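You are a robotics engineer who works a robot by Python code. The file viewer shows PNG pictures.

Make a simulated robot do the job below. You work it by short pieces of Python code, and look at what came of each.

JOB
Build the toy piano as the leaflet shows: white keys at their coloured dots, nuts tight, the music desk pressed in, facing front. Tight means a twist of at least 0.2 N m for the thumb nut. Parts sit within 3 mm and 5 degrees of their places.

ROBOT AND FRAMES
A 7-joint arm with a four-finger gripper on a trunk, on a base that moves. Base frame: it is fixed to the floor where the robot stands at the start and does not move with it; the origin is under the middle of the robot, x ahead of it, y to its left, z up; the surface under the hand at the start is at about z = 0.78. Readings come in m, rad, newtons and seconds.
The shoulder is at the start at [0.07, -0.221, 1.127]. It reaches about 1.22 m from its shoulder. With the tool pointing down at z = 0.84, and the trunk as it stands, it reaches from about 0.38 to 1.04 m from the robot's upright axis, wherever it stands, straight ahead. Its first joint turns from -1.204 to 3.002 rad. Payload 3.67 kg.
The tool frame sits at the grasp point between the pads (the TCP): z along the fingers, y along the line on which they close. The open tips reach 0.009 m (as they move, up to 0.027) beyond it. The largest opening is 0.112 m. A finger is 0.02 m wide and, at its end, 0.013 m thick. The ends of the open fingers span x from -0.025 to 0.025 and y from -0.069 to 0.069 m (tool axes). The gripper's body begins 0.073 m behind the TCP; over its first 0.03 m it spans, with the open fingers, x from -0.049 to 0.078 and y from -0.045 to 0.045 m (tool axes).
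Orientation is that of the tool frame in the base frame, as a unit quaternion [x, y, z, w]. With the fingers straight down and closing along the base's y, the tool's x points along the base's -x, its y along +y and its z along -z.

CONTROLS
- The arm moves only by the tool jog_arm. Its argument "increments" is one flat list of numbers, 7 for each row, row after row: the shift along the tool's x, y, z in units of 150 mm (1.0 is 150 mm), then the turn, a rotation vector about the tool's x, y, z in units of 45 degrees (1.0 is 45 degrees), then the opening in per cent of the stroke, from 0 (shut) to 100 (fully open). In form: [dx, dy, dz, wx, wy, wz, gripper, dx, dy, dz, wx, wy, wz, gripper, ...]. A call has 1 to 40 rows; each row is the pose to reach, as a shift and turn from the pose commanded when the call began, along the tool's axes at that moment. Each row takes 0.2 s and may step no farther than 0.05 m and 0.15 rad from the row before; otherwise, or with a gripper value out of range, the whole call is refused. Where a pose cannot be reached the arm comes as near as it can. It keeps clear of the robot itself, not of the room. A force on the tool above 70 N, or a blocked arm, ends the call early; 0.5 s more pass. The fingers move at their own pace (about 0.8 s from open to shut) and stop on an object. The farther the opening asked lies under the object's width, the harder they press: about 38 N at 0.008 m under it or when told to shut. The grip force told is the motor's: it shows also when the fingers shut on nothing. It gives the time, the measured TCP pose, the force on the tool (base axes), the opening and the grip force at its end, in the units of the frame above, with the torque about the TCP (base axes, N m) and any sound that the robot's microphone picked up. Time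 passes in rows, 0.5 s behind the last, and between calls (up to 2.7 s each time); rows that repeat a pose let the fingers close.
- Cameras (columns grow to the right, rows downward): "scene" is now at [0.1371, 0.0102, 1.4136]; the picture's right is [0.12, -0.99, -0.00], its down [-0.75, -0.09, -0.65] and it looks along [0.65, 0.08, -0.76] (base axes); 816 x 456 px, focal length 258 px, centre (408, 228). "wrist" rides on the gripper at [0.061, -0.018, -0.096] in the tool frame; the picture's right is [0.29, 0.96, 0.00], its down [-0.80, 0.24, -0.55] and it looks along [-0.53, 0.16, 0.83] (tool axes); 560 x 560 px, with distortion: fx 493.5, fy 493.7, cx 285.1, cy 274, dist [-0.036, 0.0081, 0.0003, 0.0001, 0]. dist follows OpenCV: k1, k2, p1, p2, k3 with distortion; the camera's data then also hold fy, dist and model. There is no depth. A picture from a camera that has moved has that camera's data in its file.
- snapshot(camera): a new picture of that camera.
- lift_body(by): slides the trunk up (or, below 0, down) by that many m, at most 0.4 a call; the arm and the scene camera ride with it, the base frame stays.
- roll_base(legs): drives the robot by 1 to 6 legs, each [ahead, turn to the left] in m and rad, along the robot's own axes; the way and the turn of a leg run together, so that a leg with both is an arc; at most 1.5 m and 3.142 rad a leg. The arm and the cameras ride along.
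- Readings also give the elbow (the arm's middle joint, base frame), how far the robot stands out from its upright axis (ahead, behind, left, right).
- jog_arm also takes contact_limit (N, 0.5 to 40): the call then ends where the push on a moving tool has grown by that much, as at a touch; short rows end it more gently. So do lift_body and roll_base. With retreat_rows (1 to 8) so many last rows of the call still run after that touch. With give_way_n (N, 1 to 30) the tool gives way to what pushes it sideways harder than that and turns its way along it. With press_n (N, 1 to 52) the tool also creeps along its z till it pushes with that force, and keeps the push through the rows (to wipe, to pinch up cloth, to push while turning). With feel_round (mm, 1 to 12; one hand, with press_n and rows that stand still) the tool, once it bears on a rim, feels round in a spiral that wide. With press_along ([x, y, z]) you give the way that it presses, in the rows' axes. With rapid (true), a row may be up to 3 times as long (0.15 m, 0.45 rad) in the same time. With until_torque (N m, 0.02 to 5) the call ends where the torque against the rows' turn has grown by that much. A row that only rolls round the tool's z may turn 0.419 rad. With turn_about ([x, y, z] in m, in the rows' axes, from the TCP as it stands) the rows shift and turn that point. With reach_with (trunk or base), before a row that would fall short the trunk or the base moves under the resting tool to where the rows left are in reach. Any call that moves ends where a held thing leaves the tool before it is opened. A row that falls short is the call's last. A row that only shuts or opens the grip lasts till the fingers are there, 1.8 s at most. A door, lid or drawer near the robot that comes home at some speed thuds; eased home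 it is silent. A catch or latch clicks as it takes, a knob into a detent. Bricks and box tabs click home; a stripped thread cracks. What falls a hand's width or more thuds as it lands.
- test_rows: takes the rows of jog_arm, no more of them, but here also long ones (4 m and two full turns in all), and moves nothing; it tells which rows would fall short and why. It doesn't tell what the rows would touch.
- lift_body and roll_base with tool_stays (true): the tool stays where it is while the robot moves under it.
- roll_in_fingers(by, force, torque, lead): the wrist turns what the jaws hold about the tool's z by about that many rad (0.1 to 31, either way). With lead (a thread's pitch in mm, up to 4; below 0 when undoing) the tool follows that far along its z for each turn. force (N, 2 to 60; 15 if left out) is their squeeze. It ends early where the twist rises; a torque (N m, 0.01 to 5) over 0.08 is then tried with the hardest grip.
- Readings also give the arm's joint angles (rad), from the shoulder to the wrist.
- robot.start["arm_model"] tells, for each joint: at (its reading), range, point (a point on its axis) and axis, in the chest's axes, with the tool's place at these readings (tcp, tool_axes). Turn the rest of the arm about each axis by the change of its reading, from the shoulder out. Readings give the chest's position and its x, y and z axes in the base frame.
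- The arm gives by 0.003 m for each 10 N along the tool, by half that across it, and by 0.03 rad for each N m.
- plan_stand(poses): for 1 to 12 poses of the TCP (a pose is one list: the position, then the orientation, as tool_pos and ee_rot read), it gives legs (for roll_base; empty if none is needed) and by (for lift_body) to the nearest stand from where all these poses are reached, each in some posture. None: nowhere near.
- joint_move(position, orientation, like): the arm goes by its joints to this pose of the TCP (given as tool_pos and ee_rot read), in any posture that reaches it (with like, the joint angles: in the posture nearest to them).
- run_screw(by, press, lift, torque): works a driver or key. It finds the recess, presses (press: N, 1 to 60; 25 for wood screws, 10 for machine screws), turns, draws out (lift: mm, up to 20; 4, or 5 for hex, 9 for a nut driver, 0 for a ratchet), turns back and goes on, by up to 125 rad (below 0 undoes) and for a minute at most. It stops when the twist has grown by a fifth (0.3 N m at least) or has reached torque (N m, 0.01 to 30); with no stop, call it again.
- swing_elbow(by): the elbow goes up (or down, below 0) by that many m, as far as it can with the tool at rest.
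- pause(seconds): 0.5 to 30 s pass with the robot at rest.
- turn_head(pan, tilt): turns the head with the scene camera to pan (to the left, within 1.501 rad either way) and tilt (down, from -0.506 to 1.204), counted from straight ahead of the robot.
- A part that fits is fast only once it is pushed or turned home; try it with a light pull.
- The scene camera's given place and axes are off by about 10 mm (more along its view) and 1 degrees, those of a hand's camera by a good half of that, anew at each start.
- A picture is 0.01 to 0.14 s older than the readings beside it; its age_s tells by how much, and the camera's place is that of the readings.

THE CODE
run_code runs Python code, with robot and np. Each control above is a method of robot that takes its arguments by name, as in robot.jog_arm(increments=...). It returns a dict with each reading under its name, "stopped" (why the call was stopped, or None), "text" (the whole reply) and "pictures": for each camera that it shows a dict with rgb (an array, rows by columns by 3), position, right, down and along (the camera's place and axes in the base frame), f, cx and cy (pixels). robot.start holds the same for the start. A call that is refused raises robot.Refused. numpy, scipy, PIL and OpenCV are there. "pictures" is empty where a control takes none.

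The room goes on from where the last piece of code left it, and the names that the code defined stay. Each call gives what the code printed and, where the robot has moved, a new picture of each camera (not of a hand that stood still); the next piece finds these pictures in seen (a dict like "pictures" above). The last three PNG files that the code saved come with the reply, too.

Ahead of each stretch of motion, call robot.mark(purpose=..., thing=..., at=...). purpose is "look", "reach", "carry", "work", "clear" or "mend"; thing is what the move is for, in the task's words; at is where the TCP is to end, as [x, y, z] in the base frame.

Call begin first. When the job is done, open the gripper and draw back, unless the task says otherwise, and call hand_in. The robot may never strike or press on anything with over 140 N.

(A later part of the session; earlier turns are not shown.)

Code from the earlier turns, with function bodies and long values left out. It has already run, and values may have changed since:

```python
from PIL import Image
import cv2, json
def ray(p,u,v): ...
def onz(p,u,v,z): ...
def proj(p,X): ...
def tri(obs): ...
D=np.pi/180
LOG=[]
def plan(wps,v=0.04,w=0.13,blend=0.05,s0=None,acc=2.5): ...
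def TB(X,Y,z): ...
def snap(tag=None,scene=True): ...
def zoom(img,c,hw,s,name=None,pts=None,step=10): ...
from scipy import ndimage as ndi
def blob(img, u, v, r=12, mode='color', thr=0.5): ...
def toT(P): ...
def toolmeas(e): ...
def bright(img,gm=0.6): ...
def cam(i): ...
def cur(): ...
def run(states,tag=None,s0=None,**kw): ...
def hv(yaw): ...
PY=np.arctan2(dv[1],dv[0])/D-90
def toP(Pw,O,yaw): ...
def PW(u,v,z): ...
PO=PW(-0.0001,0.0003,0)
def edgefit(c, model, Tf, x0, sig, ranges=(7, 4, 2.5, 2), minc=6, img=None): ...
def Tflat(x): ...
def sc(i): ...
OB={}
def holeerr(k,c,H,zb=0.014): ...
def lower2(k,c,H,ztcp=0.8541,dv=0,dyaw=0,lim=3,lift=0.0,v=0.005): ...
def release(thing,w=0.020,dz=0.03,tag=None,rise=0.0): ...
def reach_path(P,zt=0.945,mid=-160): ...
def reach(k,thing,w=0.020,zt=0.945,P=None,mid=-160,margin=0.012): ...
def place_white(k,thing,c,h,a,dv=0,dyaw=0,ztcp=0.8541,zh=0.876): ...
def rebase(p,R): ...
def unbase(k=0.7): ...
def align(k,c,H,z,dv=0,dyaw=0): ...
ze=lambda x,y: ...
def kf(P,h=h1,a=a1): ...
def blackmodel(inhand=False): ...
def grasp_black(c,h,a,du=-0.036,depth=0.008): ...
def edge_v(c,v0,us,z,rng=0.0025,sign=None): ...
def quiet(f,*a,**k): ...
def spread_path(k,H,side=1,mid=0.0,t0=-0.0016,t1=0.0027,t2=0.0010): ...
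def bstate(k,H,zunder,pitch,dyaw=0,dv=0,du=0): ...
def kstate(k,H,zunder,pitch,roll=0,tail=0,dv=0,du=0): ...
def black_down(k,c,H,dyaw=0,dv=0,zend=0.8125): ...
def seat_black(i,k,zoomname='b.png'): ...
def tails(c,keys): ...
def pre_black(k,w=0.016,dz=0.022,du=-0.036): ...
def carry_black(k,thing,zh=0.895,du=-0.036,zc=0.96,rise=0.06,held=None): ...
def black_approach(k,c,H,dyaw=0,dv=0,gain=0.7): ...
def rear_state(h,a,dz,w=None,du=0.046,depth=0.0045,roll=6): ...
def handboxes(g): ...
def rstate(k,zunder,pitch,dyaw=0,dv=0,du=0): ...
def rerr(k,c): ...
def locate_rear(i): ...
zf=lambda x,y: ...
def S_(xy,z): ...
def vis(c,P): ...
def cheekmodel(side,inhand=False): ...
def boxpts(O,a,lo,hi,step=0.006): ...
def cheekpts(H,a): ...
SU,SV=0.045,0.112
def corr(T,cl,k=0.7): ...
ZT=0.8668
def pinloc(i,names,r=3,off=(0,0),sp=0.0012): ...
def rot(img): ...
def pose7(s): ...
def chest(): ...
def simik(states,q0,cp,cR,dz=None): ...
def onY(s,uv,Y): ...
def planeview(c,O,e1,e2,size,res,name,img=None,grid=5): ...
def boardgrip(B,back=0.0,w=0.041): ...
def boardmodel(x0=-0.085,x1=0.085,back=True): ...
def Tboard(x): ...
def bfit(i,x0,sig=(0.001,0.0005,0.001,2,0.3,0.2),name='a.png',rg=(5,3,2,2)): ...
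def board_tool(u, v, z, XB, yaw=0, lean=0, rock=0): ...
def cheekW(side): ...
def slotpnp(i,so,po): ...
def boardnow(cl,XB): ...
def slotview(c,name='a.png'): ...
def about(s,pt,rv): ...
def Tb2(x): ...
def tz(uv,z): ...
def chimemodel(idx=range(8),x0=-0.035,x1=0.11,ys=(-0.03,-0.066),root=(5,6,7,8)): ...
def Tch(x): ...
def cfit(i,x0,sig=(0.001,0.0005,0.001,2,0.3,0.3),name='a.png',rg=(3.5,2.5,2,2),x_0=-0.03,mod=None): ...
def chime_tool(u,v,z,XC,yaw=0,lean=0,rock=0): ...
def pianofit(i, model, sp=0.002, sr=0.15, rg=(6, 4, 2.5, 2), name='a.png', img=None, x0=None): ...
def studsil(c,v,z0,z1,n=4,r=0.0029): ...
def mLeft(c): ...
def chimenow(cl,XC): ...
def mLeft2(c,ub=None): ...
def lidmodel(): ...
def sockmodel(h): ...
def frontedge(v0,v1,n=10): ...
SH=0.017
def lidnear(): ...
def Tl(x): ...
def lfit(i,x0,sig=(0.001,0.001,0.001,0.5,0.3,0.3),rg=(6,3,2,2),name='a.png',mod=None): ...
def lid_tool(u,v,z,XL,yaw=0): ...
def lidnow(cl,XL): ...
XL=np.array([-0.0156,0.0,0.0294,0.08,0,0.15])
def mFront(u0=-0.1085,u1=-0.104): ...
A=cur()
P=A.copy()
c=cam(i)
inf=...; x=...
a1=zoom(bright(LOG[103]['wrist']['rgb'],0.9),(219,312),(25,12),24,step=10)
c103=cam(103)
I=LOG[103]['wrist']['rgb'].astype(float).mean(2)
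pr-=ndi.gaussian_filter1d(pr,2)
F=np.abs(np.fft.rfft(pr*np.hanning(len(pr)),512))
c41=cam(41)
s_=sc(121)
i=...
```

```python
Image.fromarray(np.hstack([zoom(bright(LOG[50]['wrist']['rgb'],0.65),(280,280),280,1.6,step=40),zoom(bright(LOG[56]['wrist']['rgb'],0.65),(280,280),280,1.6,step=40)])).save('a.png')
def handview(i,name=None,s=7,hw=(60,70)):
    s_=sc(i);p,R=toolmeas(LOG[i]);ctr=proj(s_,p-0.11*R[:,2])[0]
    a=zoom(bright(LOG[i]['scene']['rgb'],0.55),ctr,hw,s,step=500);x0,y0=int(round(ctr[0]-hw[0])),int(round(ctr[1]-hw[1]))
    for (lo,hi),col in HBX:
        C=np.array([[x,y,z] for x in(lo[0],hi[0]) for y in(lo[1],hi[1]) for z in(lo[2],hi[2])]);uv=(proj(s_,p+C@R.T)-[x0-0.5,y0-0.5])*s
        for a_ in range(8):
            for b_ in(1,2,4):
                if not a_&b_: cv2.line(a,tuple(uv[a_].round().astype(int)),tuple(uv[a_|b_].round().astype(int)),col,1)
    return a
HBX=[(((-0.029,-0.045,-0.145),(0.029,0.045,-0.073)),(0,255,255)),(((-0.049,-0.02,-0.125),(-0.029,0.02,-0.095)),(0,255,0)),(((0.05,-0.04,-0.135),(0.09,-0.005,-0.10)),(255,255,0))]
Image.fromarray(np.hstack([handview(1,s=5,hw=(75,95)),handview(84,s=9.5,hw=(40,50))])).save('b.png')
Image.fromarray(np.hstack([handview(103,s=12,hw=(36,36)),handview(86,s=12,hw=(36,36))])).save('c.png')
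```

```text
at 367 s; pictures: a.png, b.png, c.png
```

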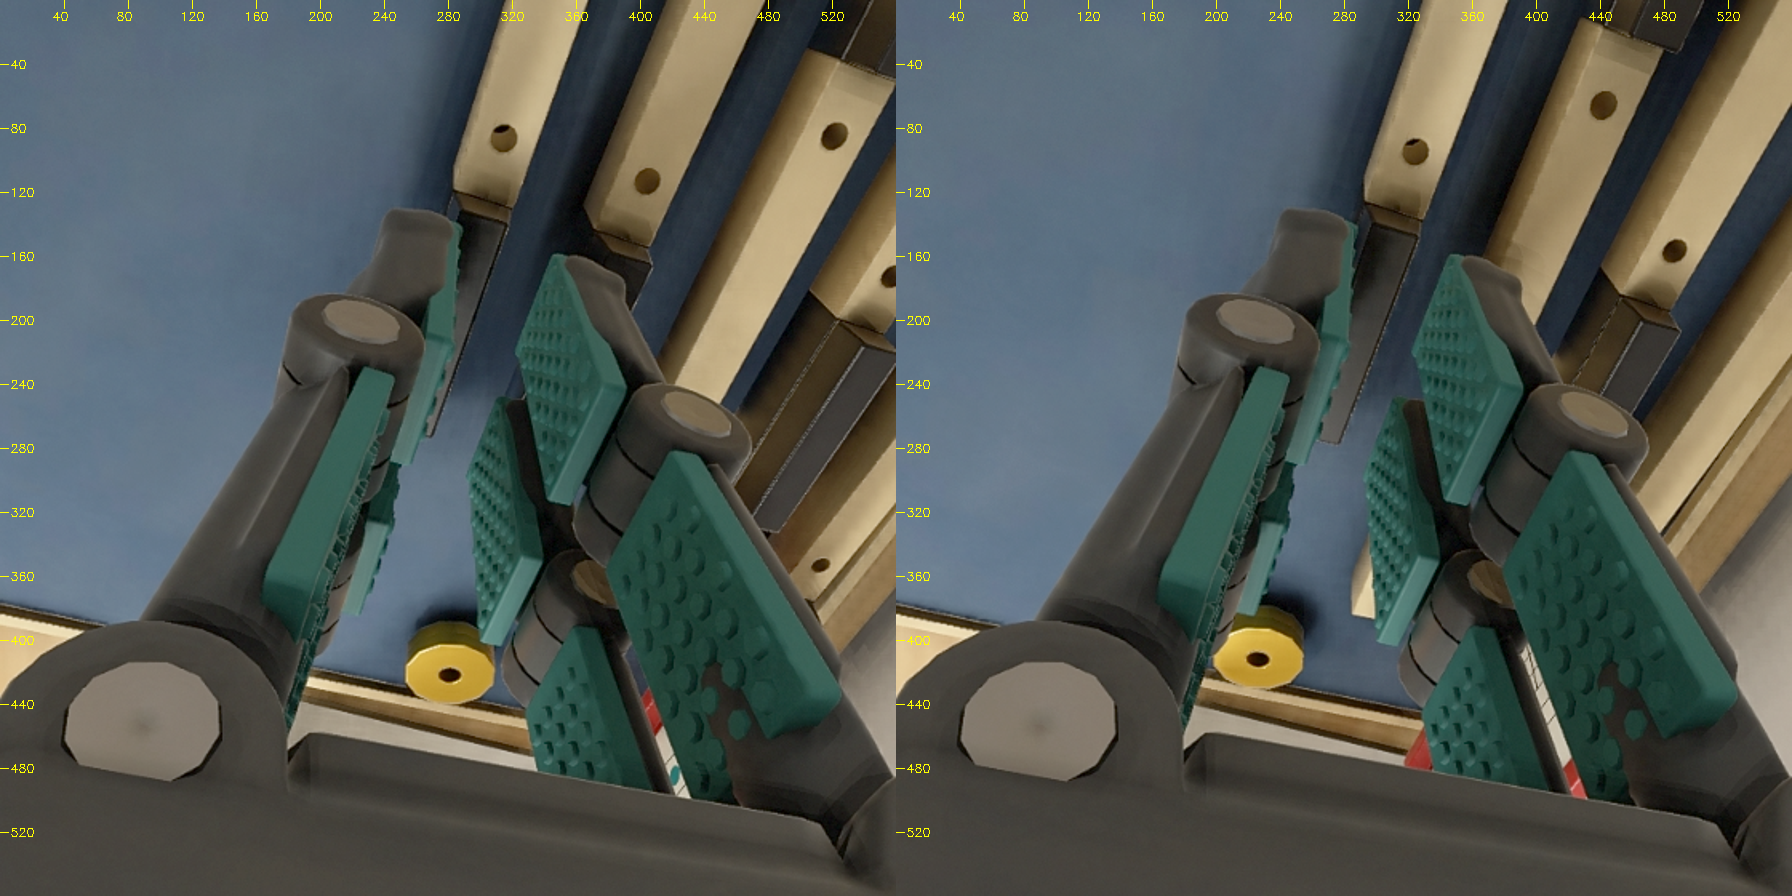

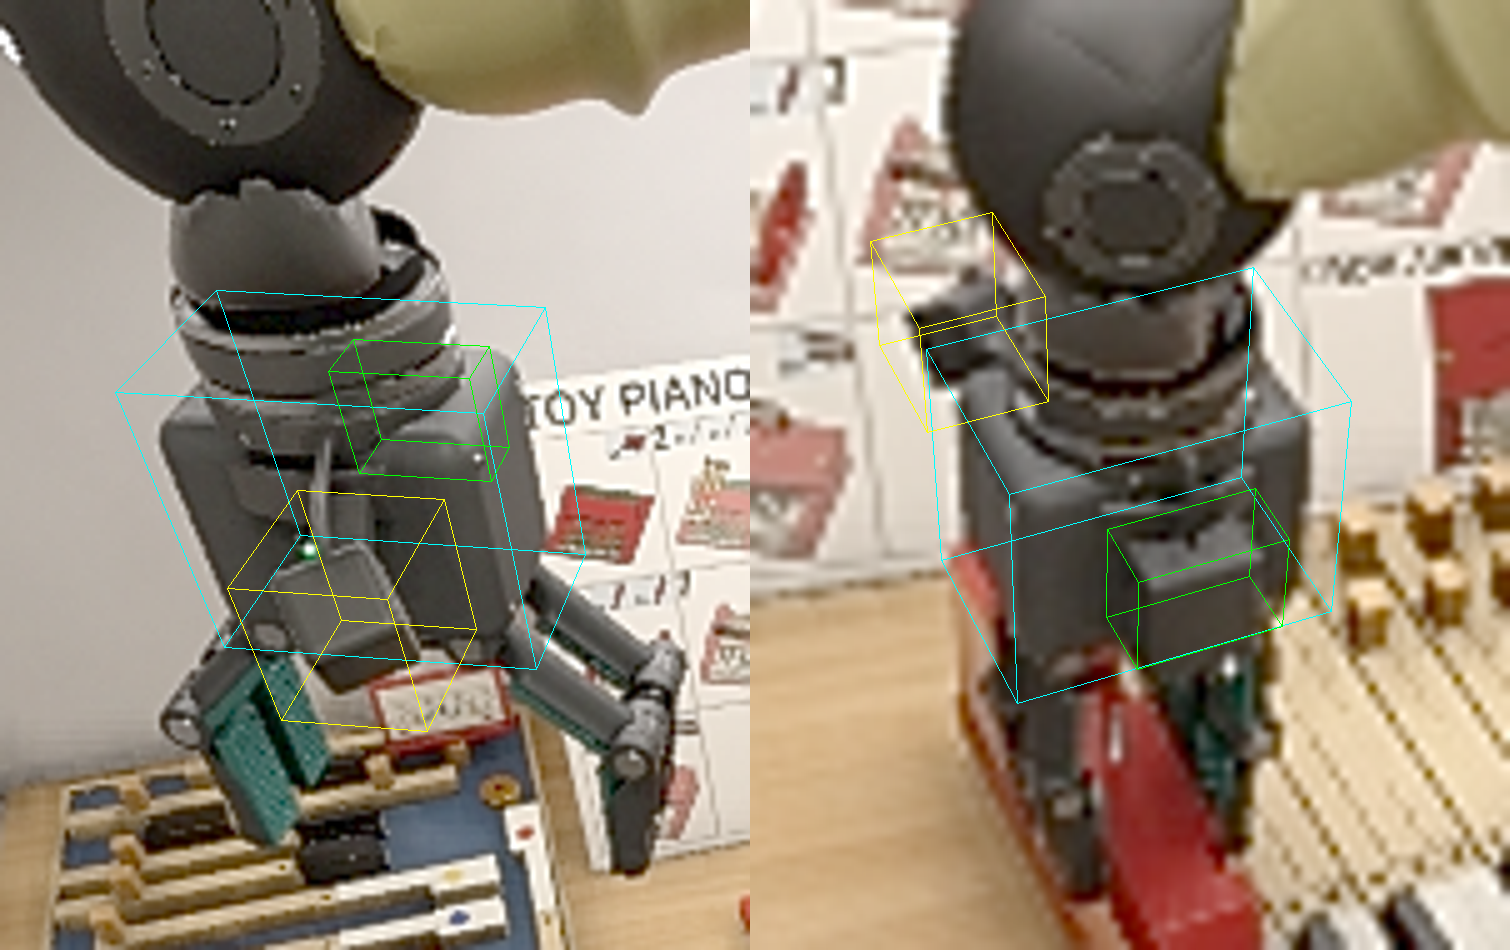

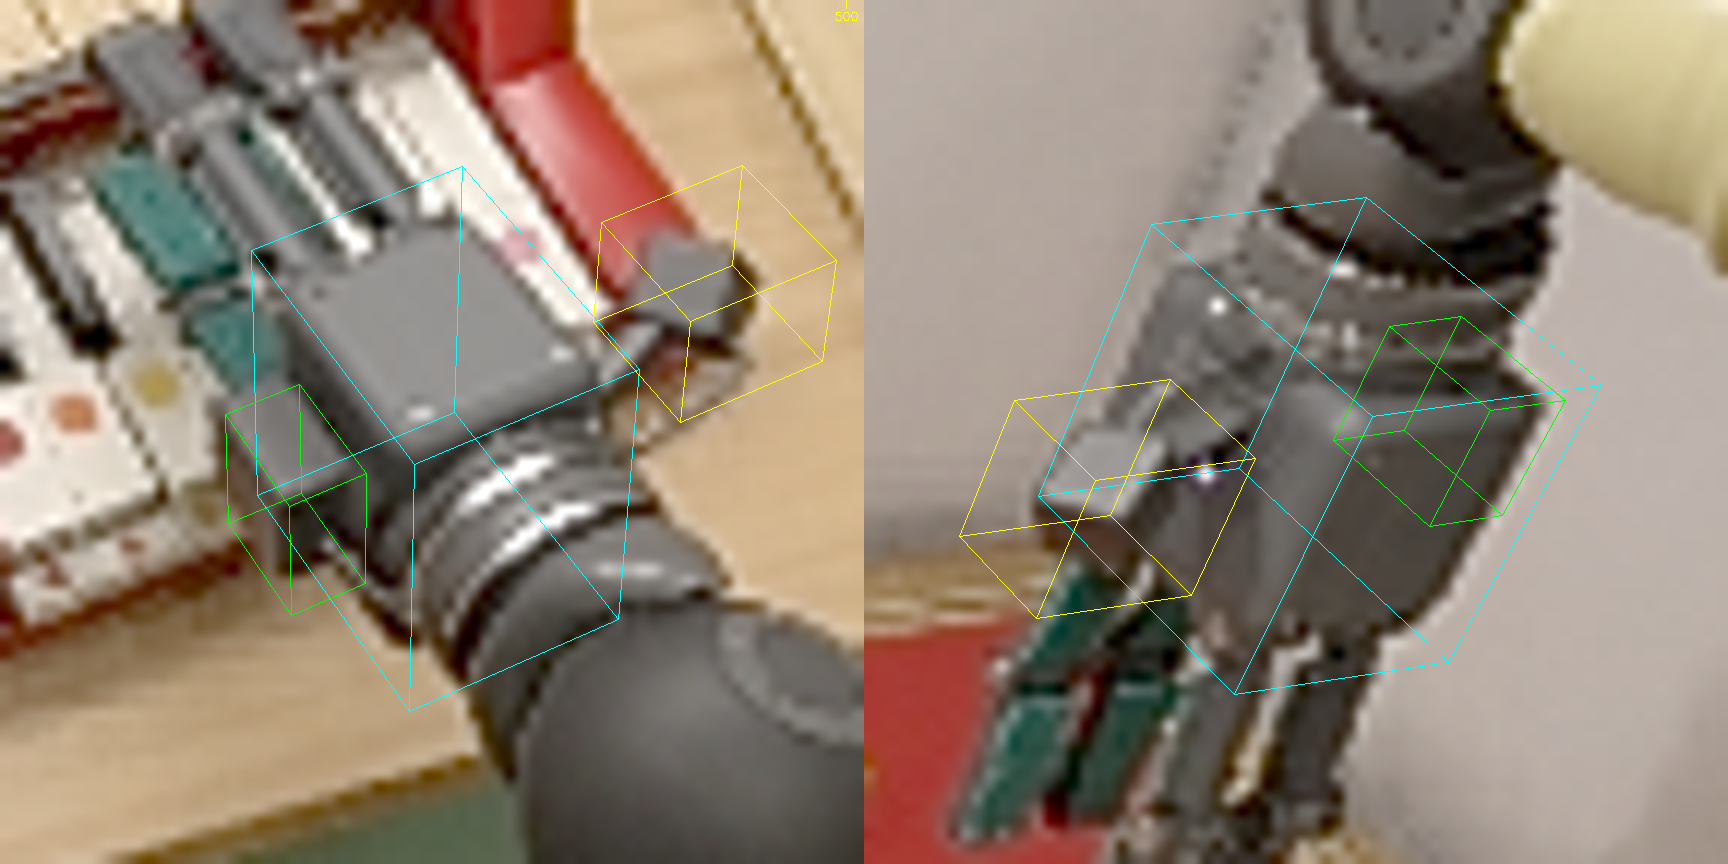

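```python
c50,c56=cam(50),cam(56)
n50=blob(c50['rgb'],281,422,10)[0];n56=blob(c56['rgb'],226,412,10)[0]
X,r_=tri([(c50,*n50),(c56,*n56),(s_,349.7,227)]);print('nutR',toT(X),np.round(r_,1).tolist());X2,r_=tri([(c50,*n50),(c56,*n56)]);print(toT(X2),np.round(r_,1).tolist())
def pl(c,a,b):
    o,d1=ray(c,*a);_,d2=ray(c,*b);n=np.cross(d1,d2);n/=np.linalg.norm(n);return n,n@o
Pl=[pl(c50,(190,441),(328,471)),pl(c56,(190,441),(318,471)),pl(s_,(357.3,200),(364.3,236.8))]
for z in(0.785,0.85,0.9,0.95,1.0):
    A=np.array([p_[0] for p_ in Pl]+[[0,0,30]]);b=np.array([p_[1] for p_ in Pl]+[30*z]);print(toT(np.linalg.lstsq(A,b,rcond=None)[0]).round(4))
Image.fromarray(np.hstack([zoom(bright(c50['rgb'],0.65),(270,440),(90,50),5,step=20),zoom(bright(c56['rgb'],0.65),(260,440),(90,50),5,step=20)])).save('a.png')
zoom(LOG[121]['scene']['rgb'],(365,195),(30,48),11,'b.png',step=10);
```

```text
nutR [0.9053 0.0443 0.8003] [[1.8, 0.8], [-0.6, 0.9], [-0.0, 0.2]]
[0.9069 0.0368 0.7934] [[0.0, -0.2], [-0.0, 0.2]]
[ 0.9944 -0.0061  0.785 ]
[ 3.2404 -0.0014  0.85  ]
[4.9682 0.0022 0.9   ]
[6.6959 0.0058 0.95  ]
[8.4236 0.0095 1.    ]
at 367 s; pictures: a.png, b.png
```

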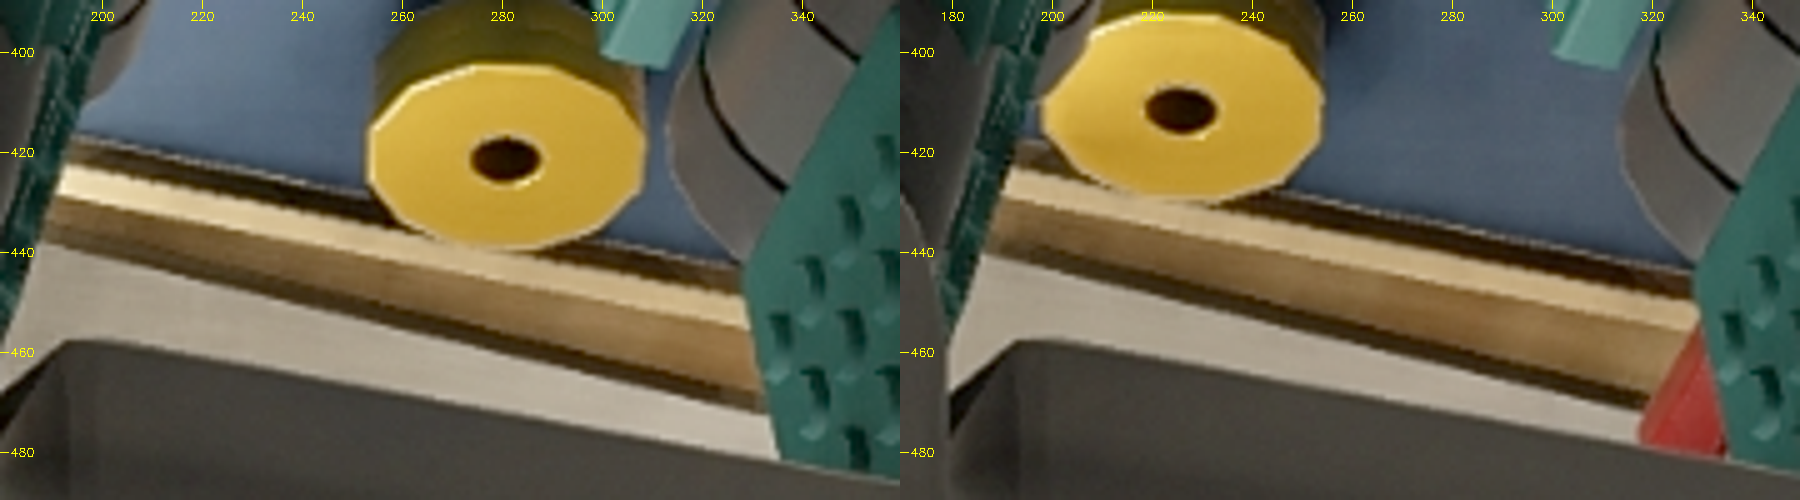

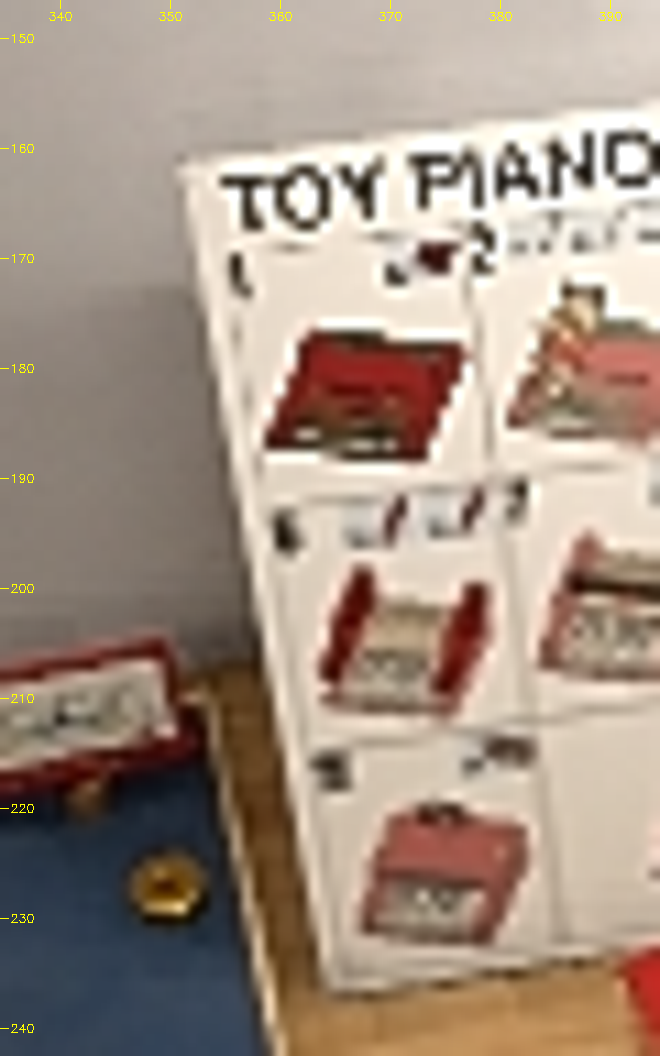

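```python
import inspect
print(HBX)
print({k:v.shape for k,v in OB.items()})
Image.fromarray(LOG[121]['scene']['rgb']).resize((1632,912),Image.BICUBIC).save('s.png')
```

```text
[(((-0.029, -0.045, -0.145), (0.029, 0.045, -0.073)), (0, 255, 255)), (((-0.049, -0.02, -0.125), (-0.029, 0.02, -0.095)), (0, 255, 0)), (((0.05, -0.04, -0.135), (0.09, -0.005, -0.1)), (255, 255, 0))]
{'studs': (200, 3), 'hammers': (120, 3), 'leaflet': (1350, 3), 'wallL': (1800, 3), 'wallB': (3000, 3), 'wallR': (1800, 3), 'desk': (500, 3), 'cheekLp': (1284, 3), 'cheekRp': (1284, 3), 'board': (408, 3), 'chimeP': (432, 3)}
at 367 s; pictures: s.png
```

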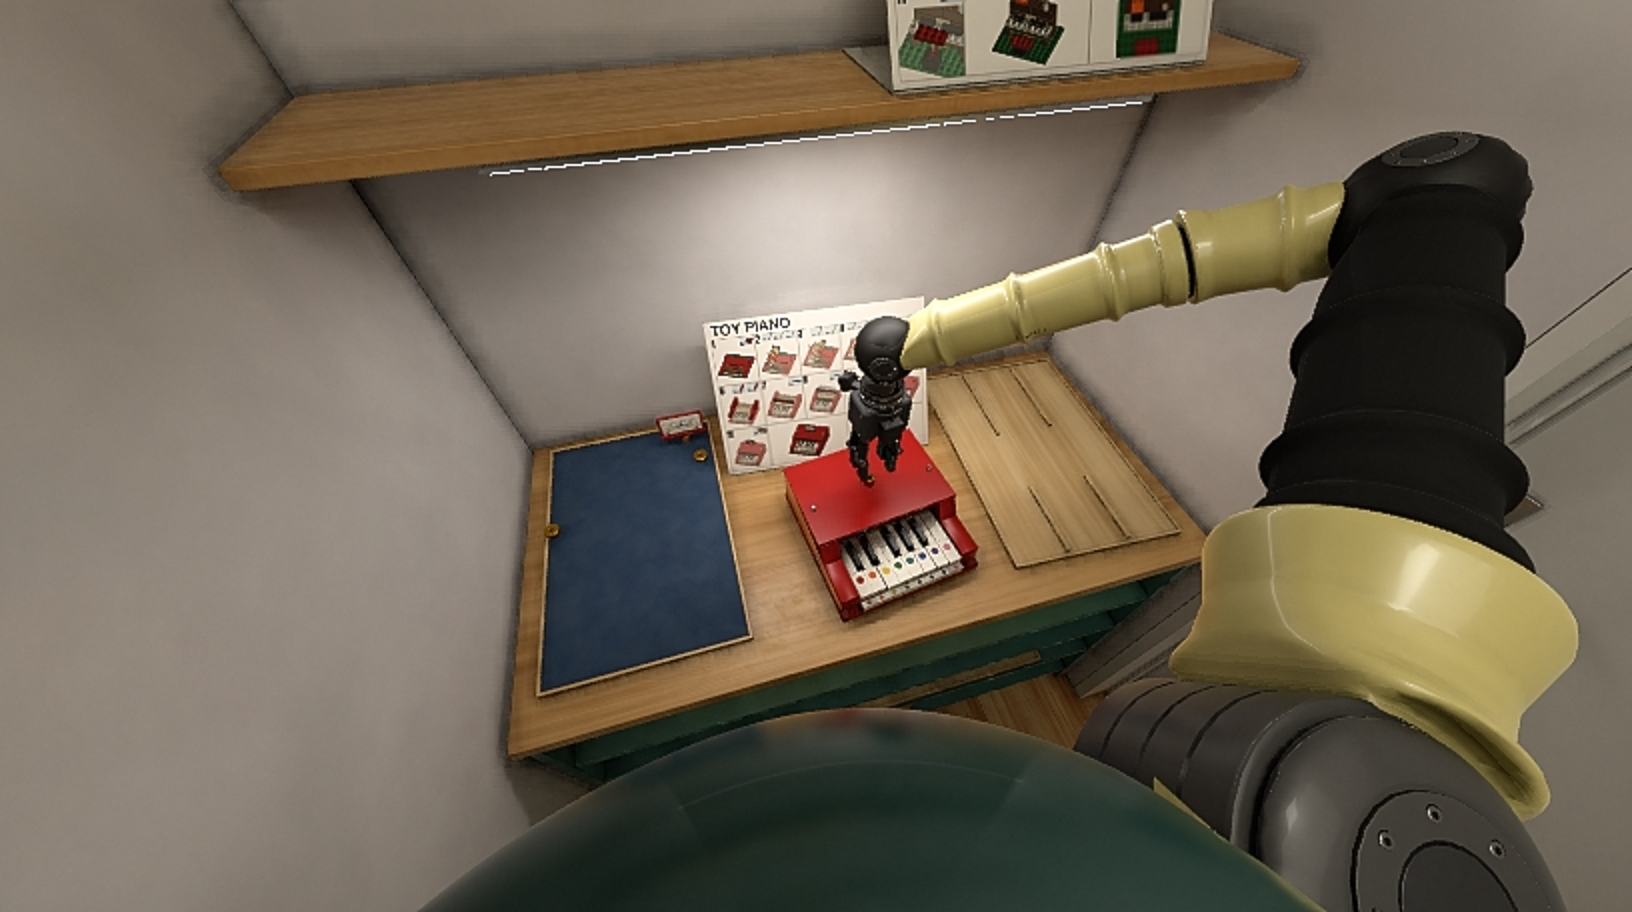

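```python
nutR=TB(0.9053,0.0443,0.801);nutL=TB(0.794,0.325,0.801);dk=TB(0.96,0.071,0.84)
for nm,P in (('R',nutR),('L',nutL),('desk',dk)):
    o=[]
    for i in range(len(LOG)):
        if 'wrist' not in LOG[i]: continue
        c=cam(i);d=(P-c['position'])@c['along']
        if d<0.05: continue
        x=(P-c['position'])@c['right']/d;y=(P-c['position'])@c['down']/d
        if max(abs(x),abs(y))<0.56: o.append((i,round(np.linalg.norm(P-c['position']),3)))
    print(nm,o)
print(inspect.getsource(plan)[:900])
Image.fromarray(LOG[121]['wrist']['rgb']).resize((1120,1120),Image.BICUBIC).save('a.png')
```

```text
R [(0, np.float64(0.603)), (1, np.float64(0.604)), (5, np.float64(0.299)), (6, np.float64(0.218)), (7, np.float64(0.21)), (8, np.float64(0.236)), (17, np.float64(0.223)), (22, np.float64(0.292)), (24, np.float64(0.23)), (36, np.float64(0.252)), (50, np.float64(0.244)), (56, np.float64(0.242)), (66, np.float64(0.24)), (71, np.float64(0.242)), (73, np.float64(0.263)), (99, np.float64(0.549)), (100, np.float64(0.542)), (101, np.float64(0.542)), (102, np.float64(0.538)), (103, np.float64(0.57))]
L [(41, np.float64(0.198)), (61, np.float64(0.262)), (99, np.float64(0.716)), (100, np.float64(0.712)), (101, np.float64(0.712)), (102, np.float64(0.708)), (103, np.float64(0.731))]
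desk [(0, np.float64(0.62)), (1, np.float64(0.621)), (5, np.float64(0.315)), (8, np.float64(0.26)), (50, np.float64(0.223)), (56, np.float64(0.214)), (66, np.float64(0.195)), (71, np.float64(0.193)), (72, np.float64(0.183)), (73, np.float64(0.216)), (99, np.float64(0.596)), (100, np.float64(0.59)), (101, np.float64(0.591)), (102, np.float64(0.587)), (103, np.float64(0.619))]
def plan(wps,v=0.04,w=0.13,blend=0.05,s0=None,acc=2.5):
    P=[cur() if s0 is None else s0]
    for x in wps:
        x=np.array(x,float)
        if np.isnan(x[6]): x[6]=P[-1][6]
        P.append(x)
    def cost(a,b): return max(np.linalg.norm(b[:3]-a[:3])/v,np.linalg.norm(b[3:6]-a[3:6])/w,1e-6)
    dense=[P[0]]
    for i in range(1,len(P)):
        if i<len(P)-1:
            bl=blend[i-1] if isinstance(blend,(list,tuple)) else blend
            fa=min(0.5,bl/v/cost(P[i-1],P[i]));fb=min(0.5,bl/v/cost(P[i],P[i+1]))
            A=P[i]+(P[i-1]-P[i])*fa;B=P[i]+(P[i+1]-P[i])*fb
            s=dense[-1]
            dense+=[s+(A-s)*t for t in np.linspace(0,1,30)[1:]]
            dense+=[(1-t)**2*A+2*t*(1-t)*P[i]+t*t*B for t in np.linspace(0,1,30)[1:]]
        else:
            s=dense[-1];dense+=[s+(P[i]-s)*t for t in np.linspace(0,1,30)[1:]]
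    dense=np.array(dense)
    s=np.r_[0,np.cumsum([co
at 367 s; pictures: a.png
```

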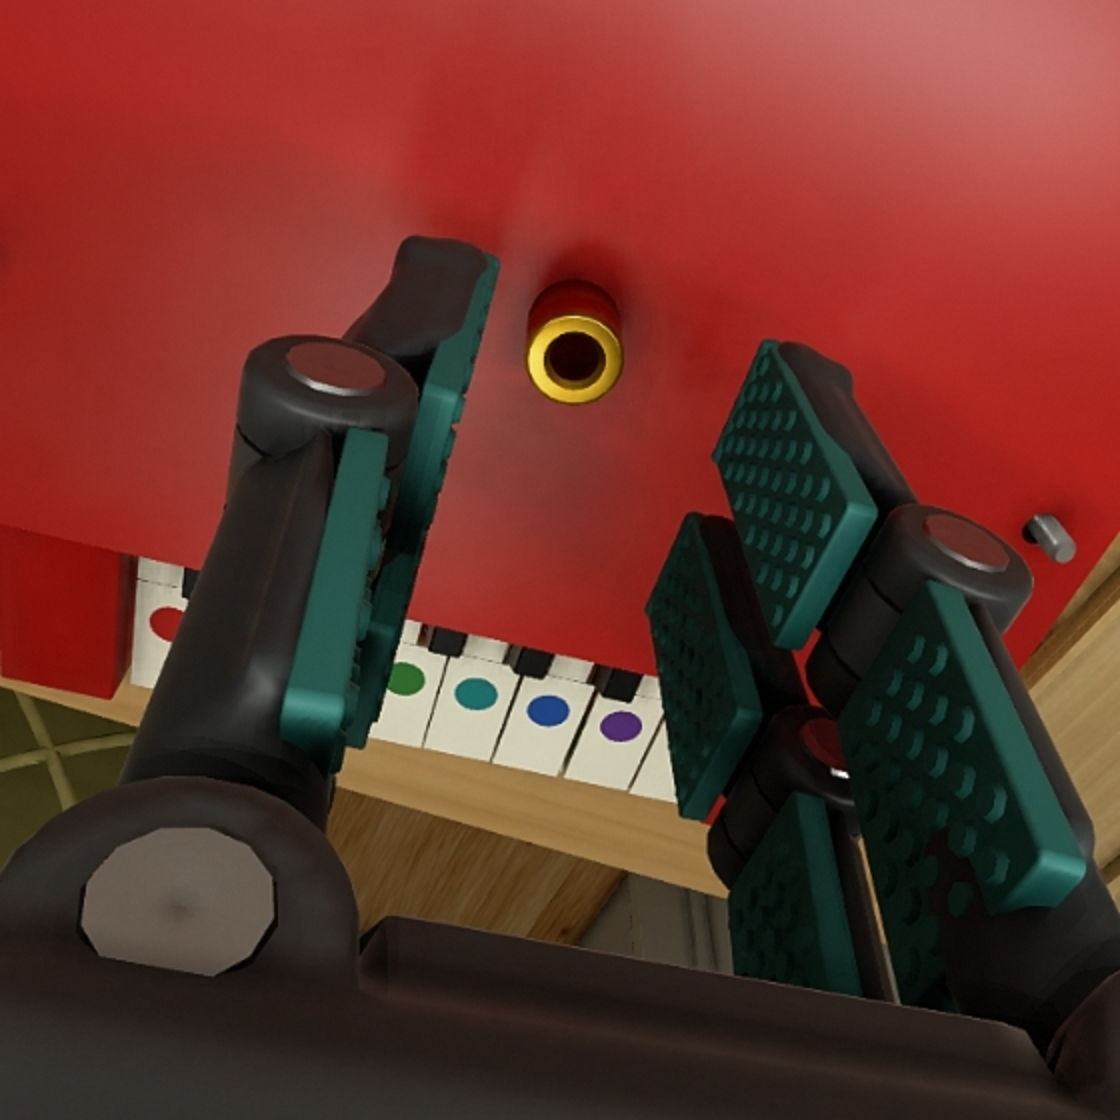

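```python
ims=[]
for i,P in ((6,nutR),(7,nutR),(17,nutR),(50,nutR),(41,nutL),(61,nutL)):
    c=cam(i);uv=proj(c,P)[0];ims.append(zoom(bright(c['rgb'],0.7),uv,60,4,None,pts=[uv],step=20))
Image.fromarray(np.vstack([np.hstack(ims[:3]),np.hstack(ims[3:])])).save('a.png')
Image.fromarray(LOG[2]['wrist']['rgb']).resize((1400,1400),Image.BICUBIC).save('b.png')
Image.fromarray(LOG[3]['wrist']['rgb']).resize((1400,1400),Image.BICUBIC).save('c.png')
```

```text
at 367 s; pictures: a.png, b.png, c.png
```

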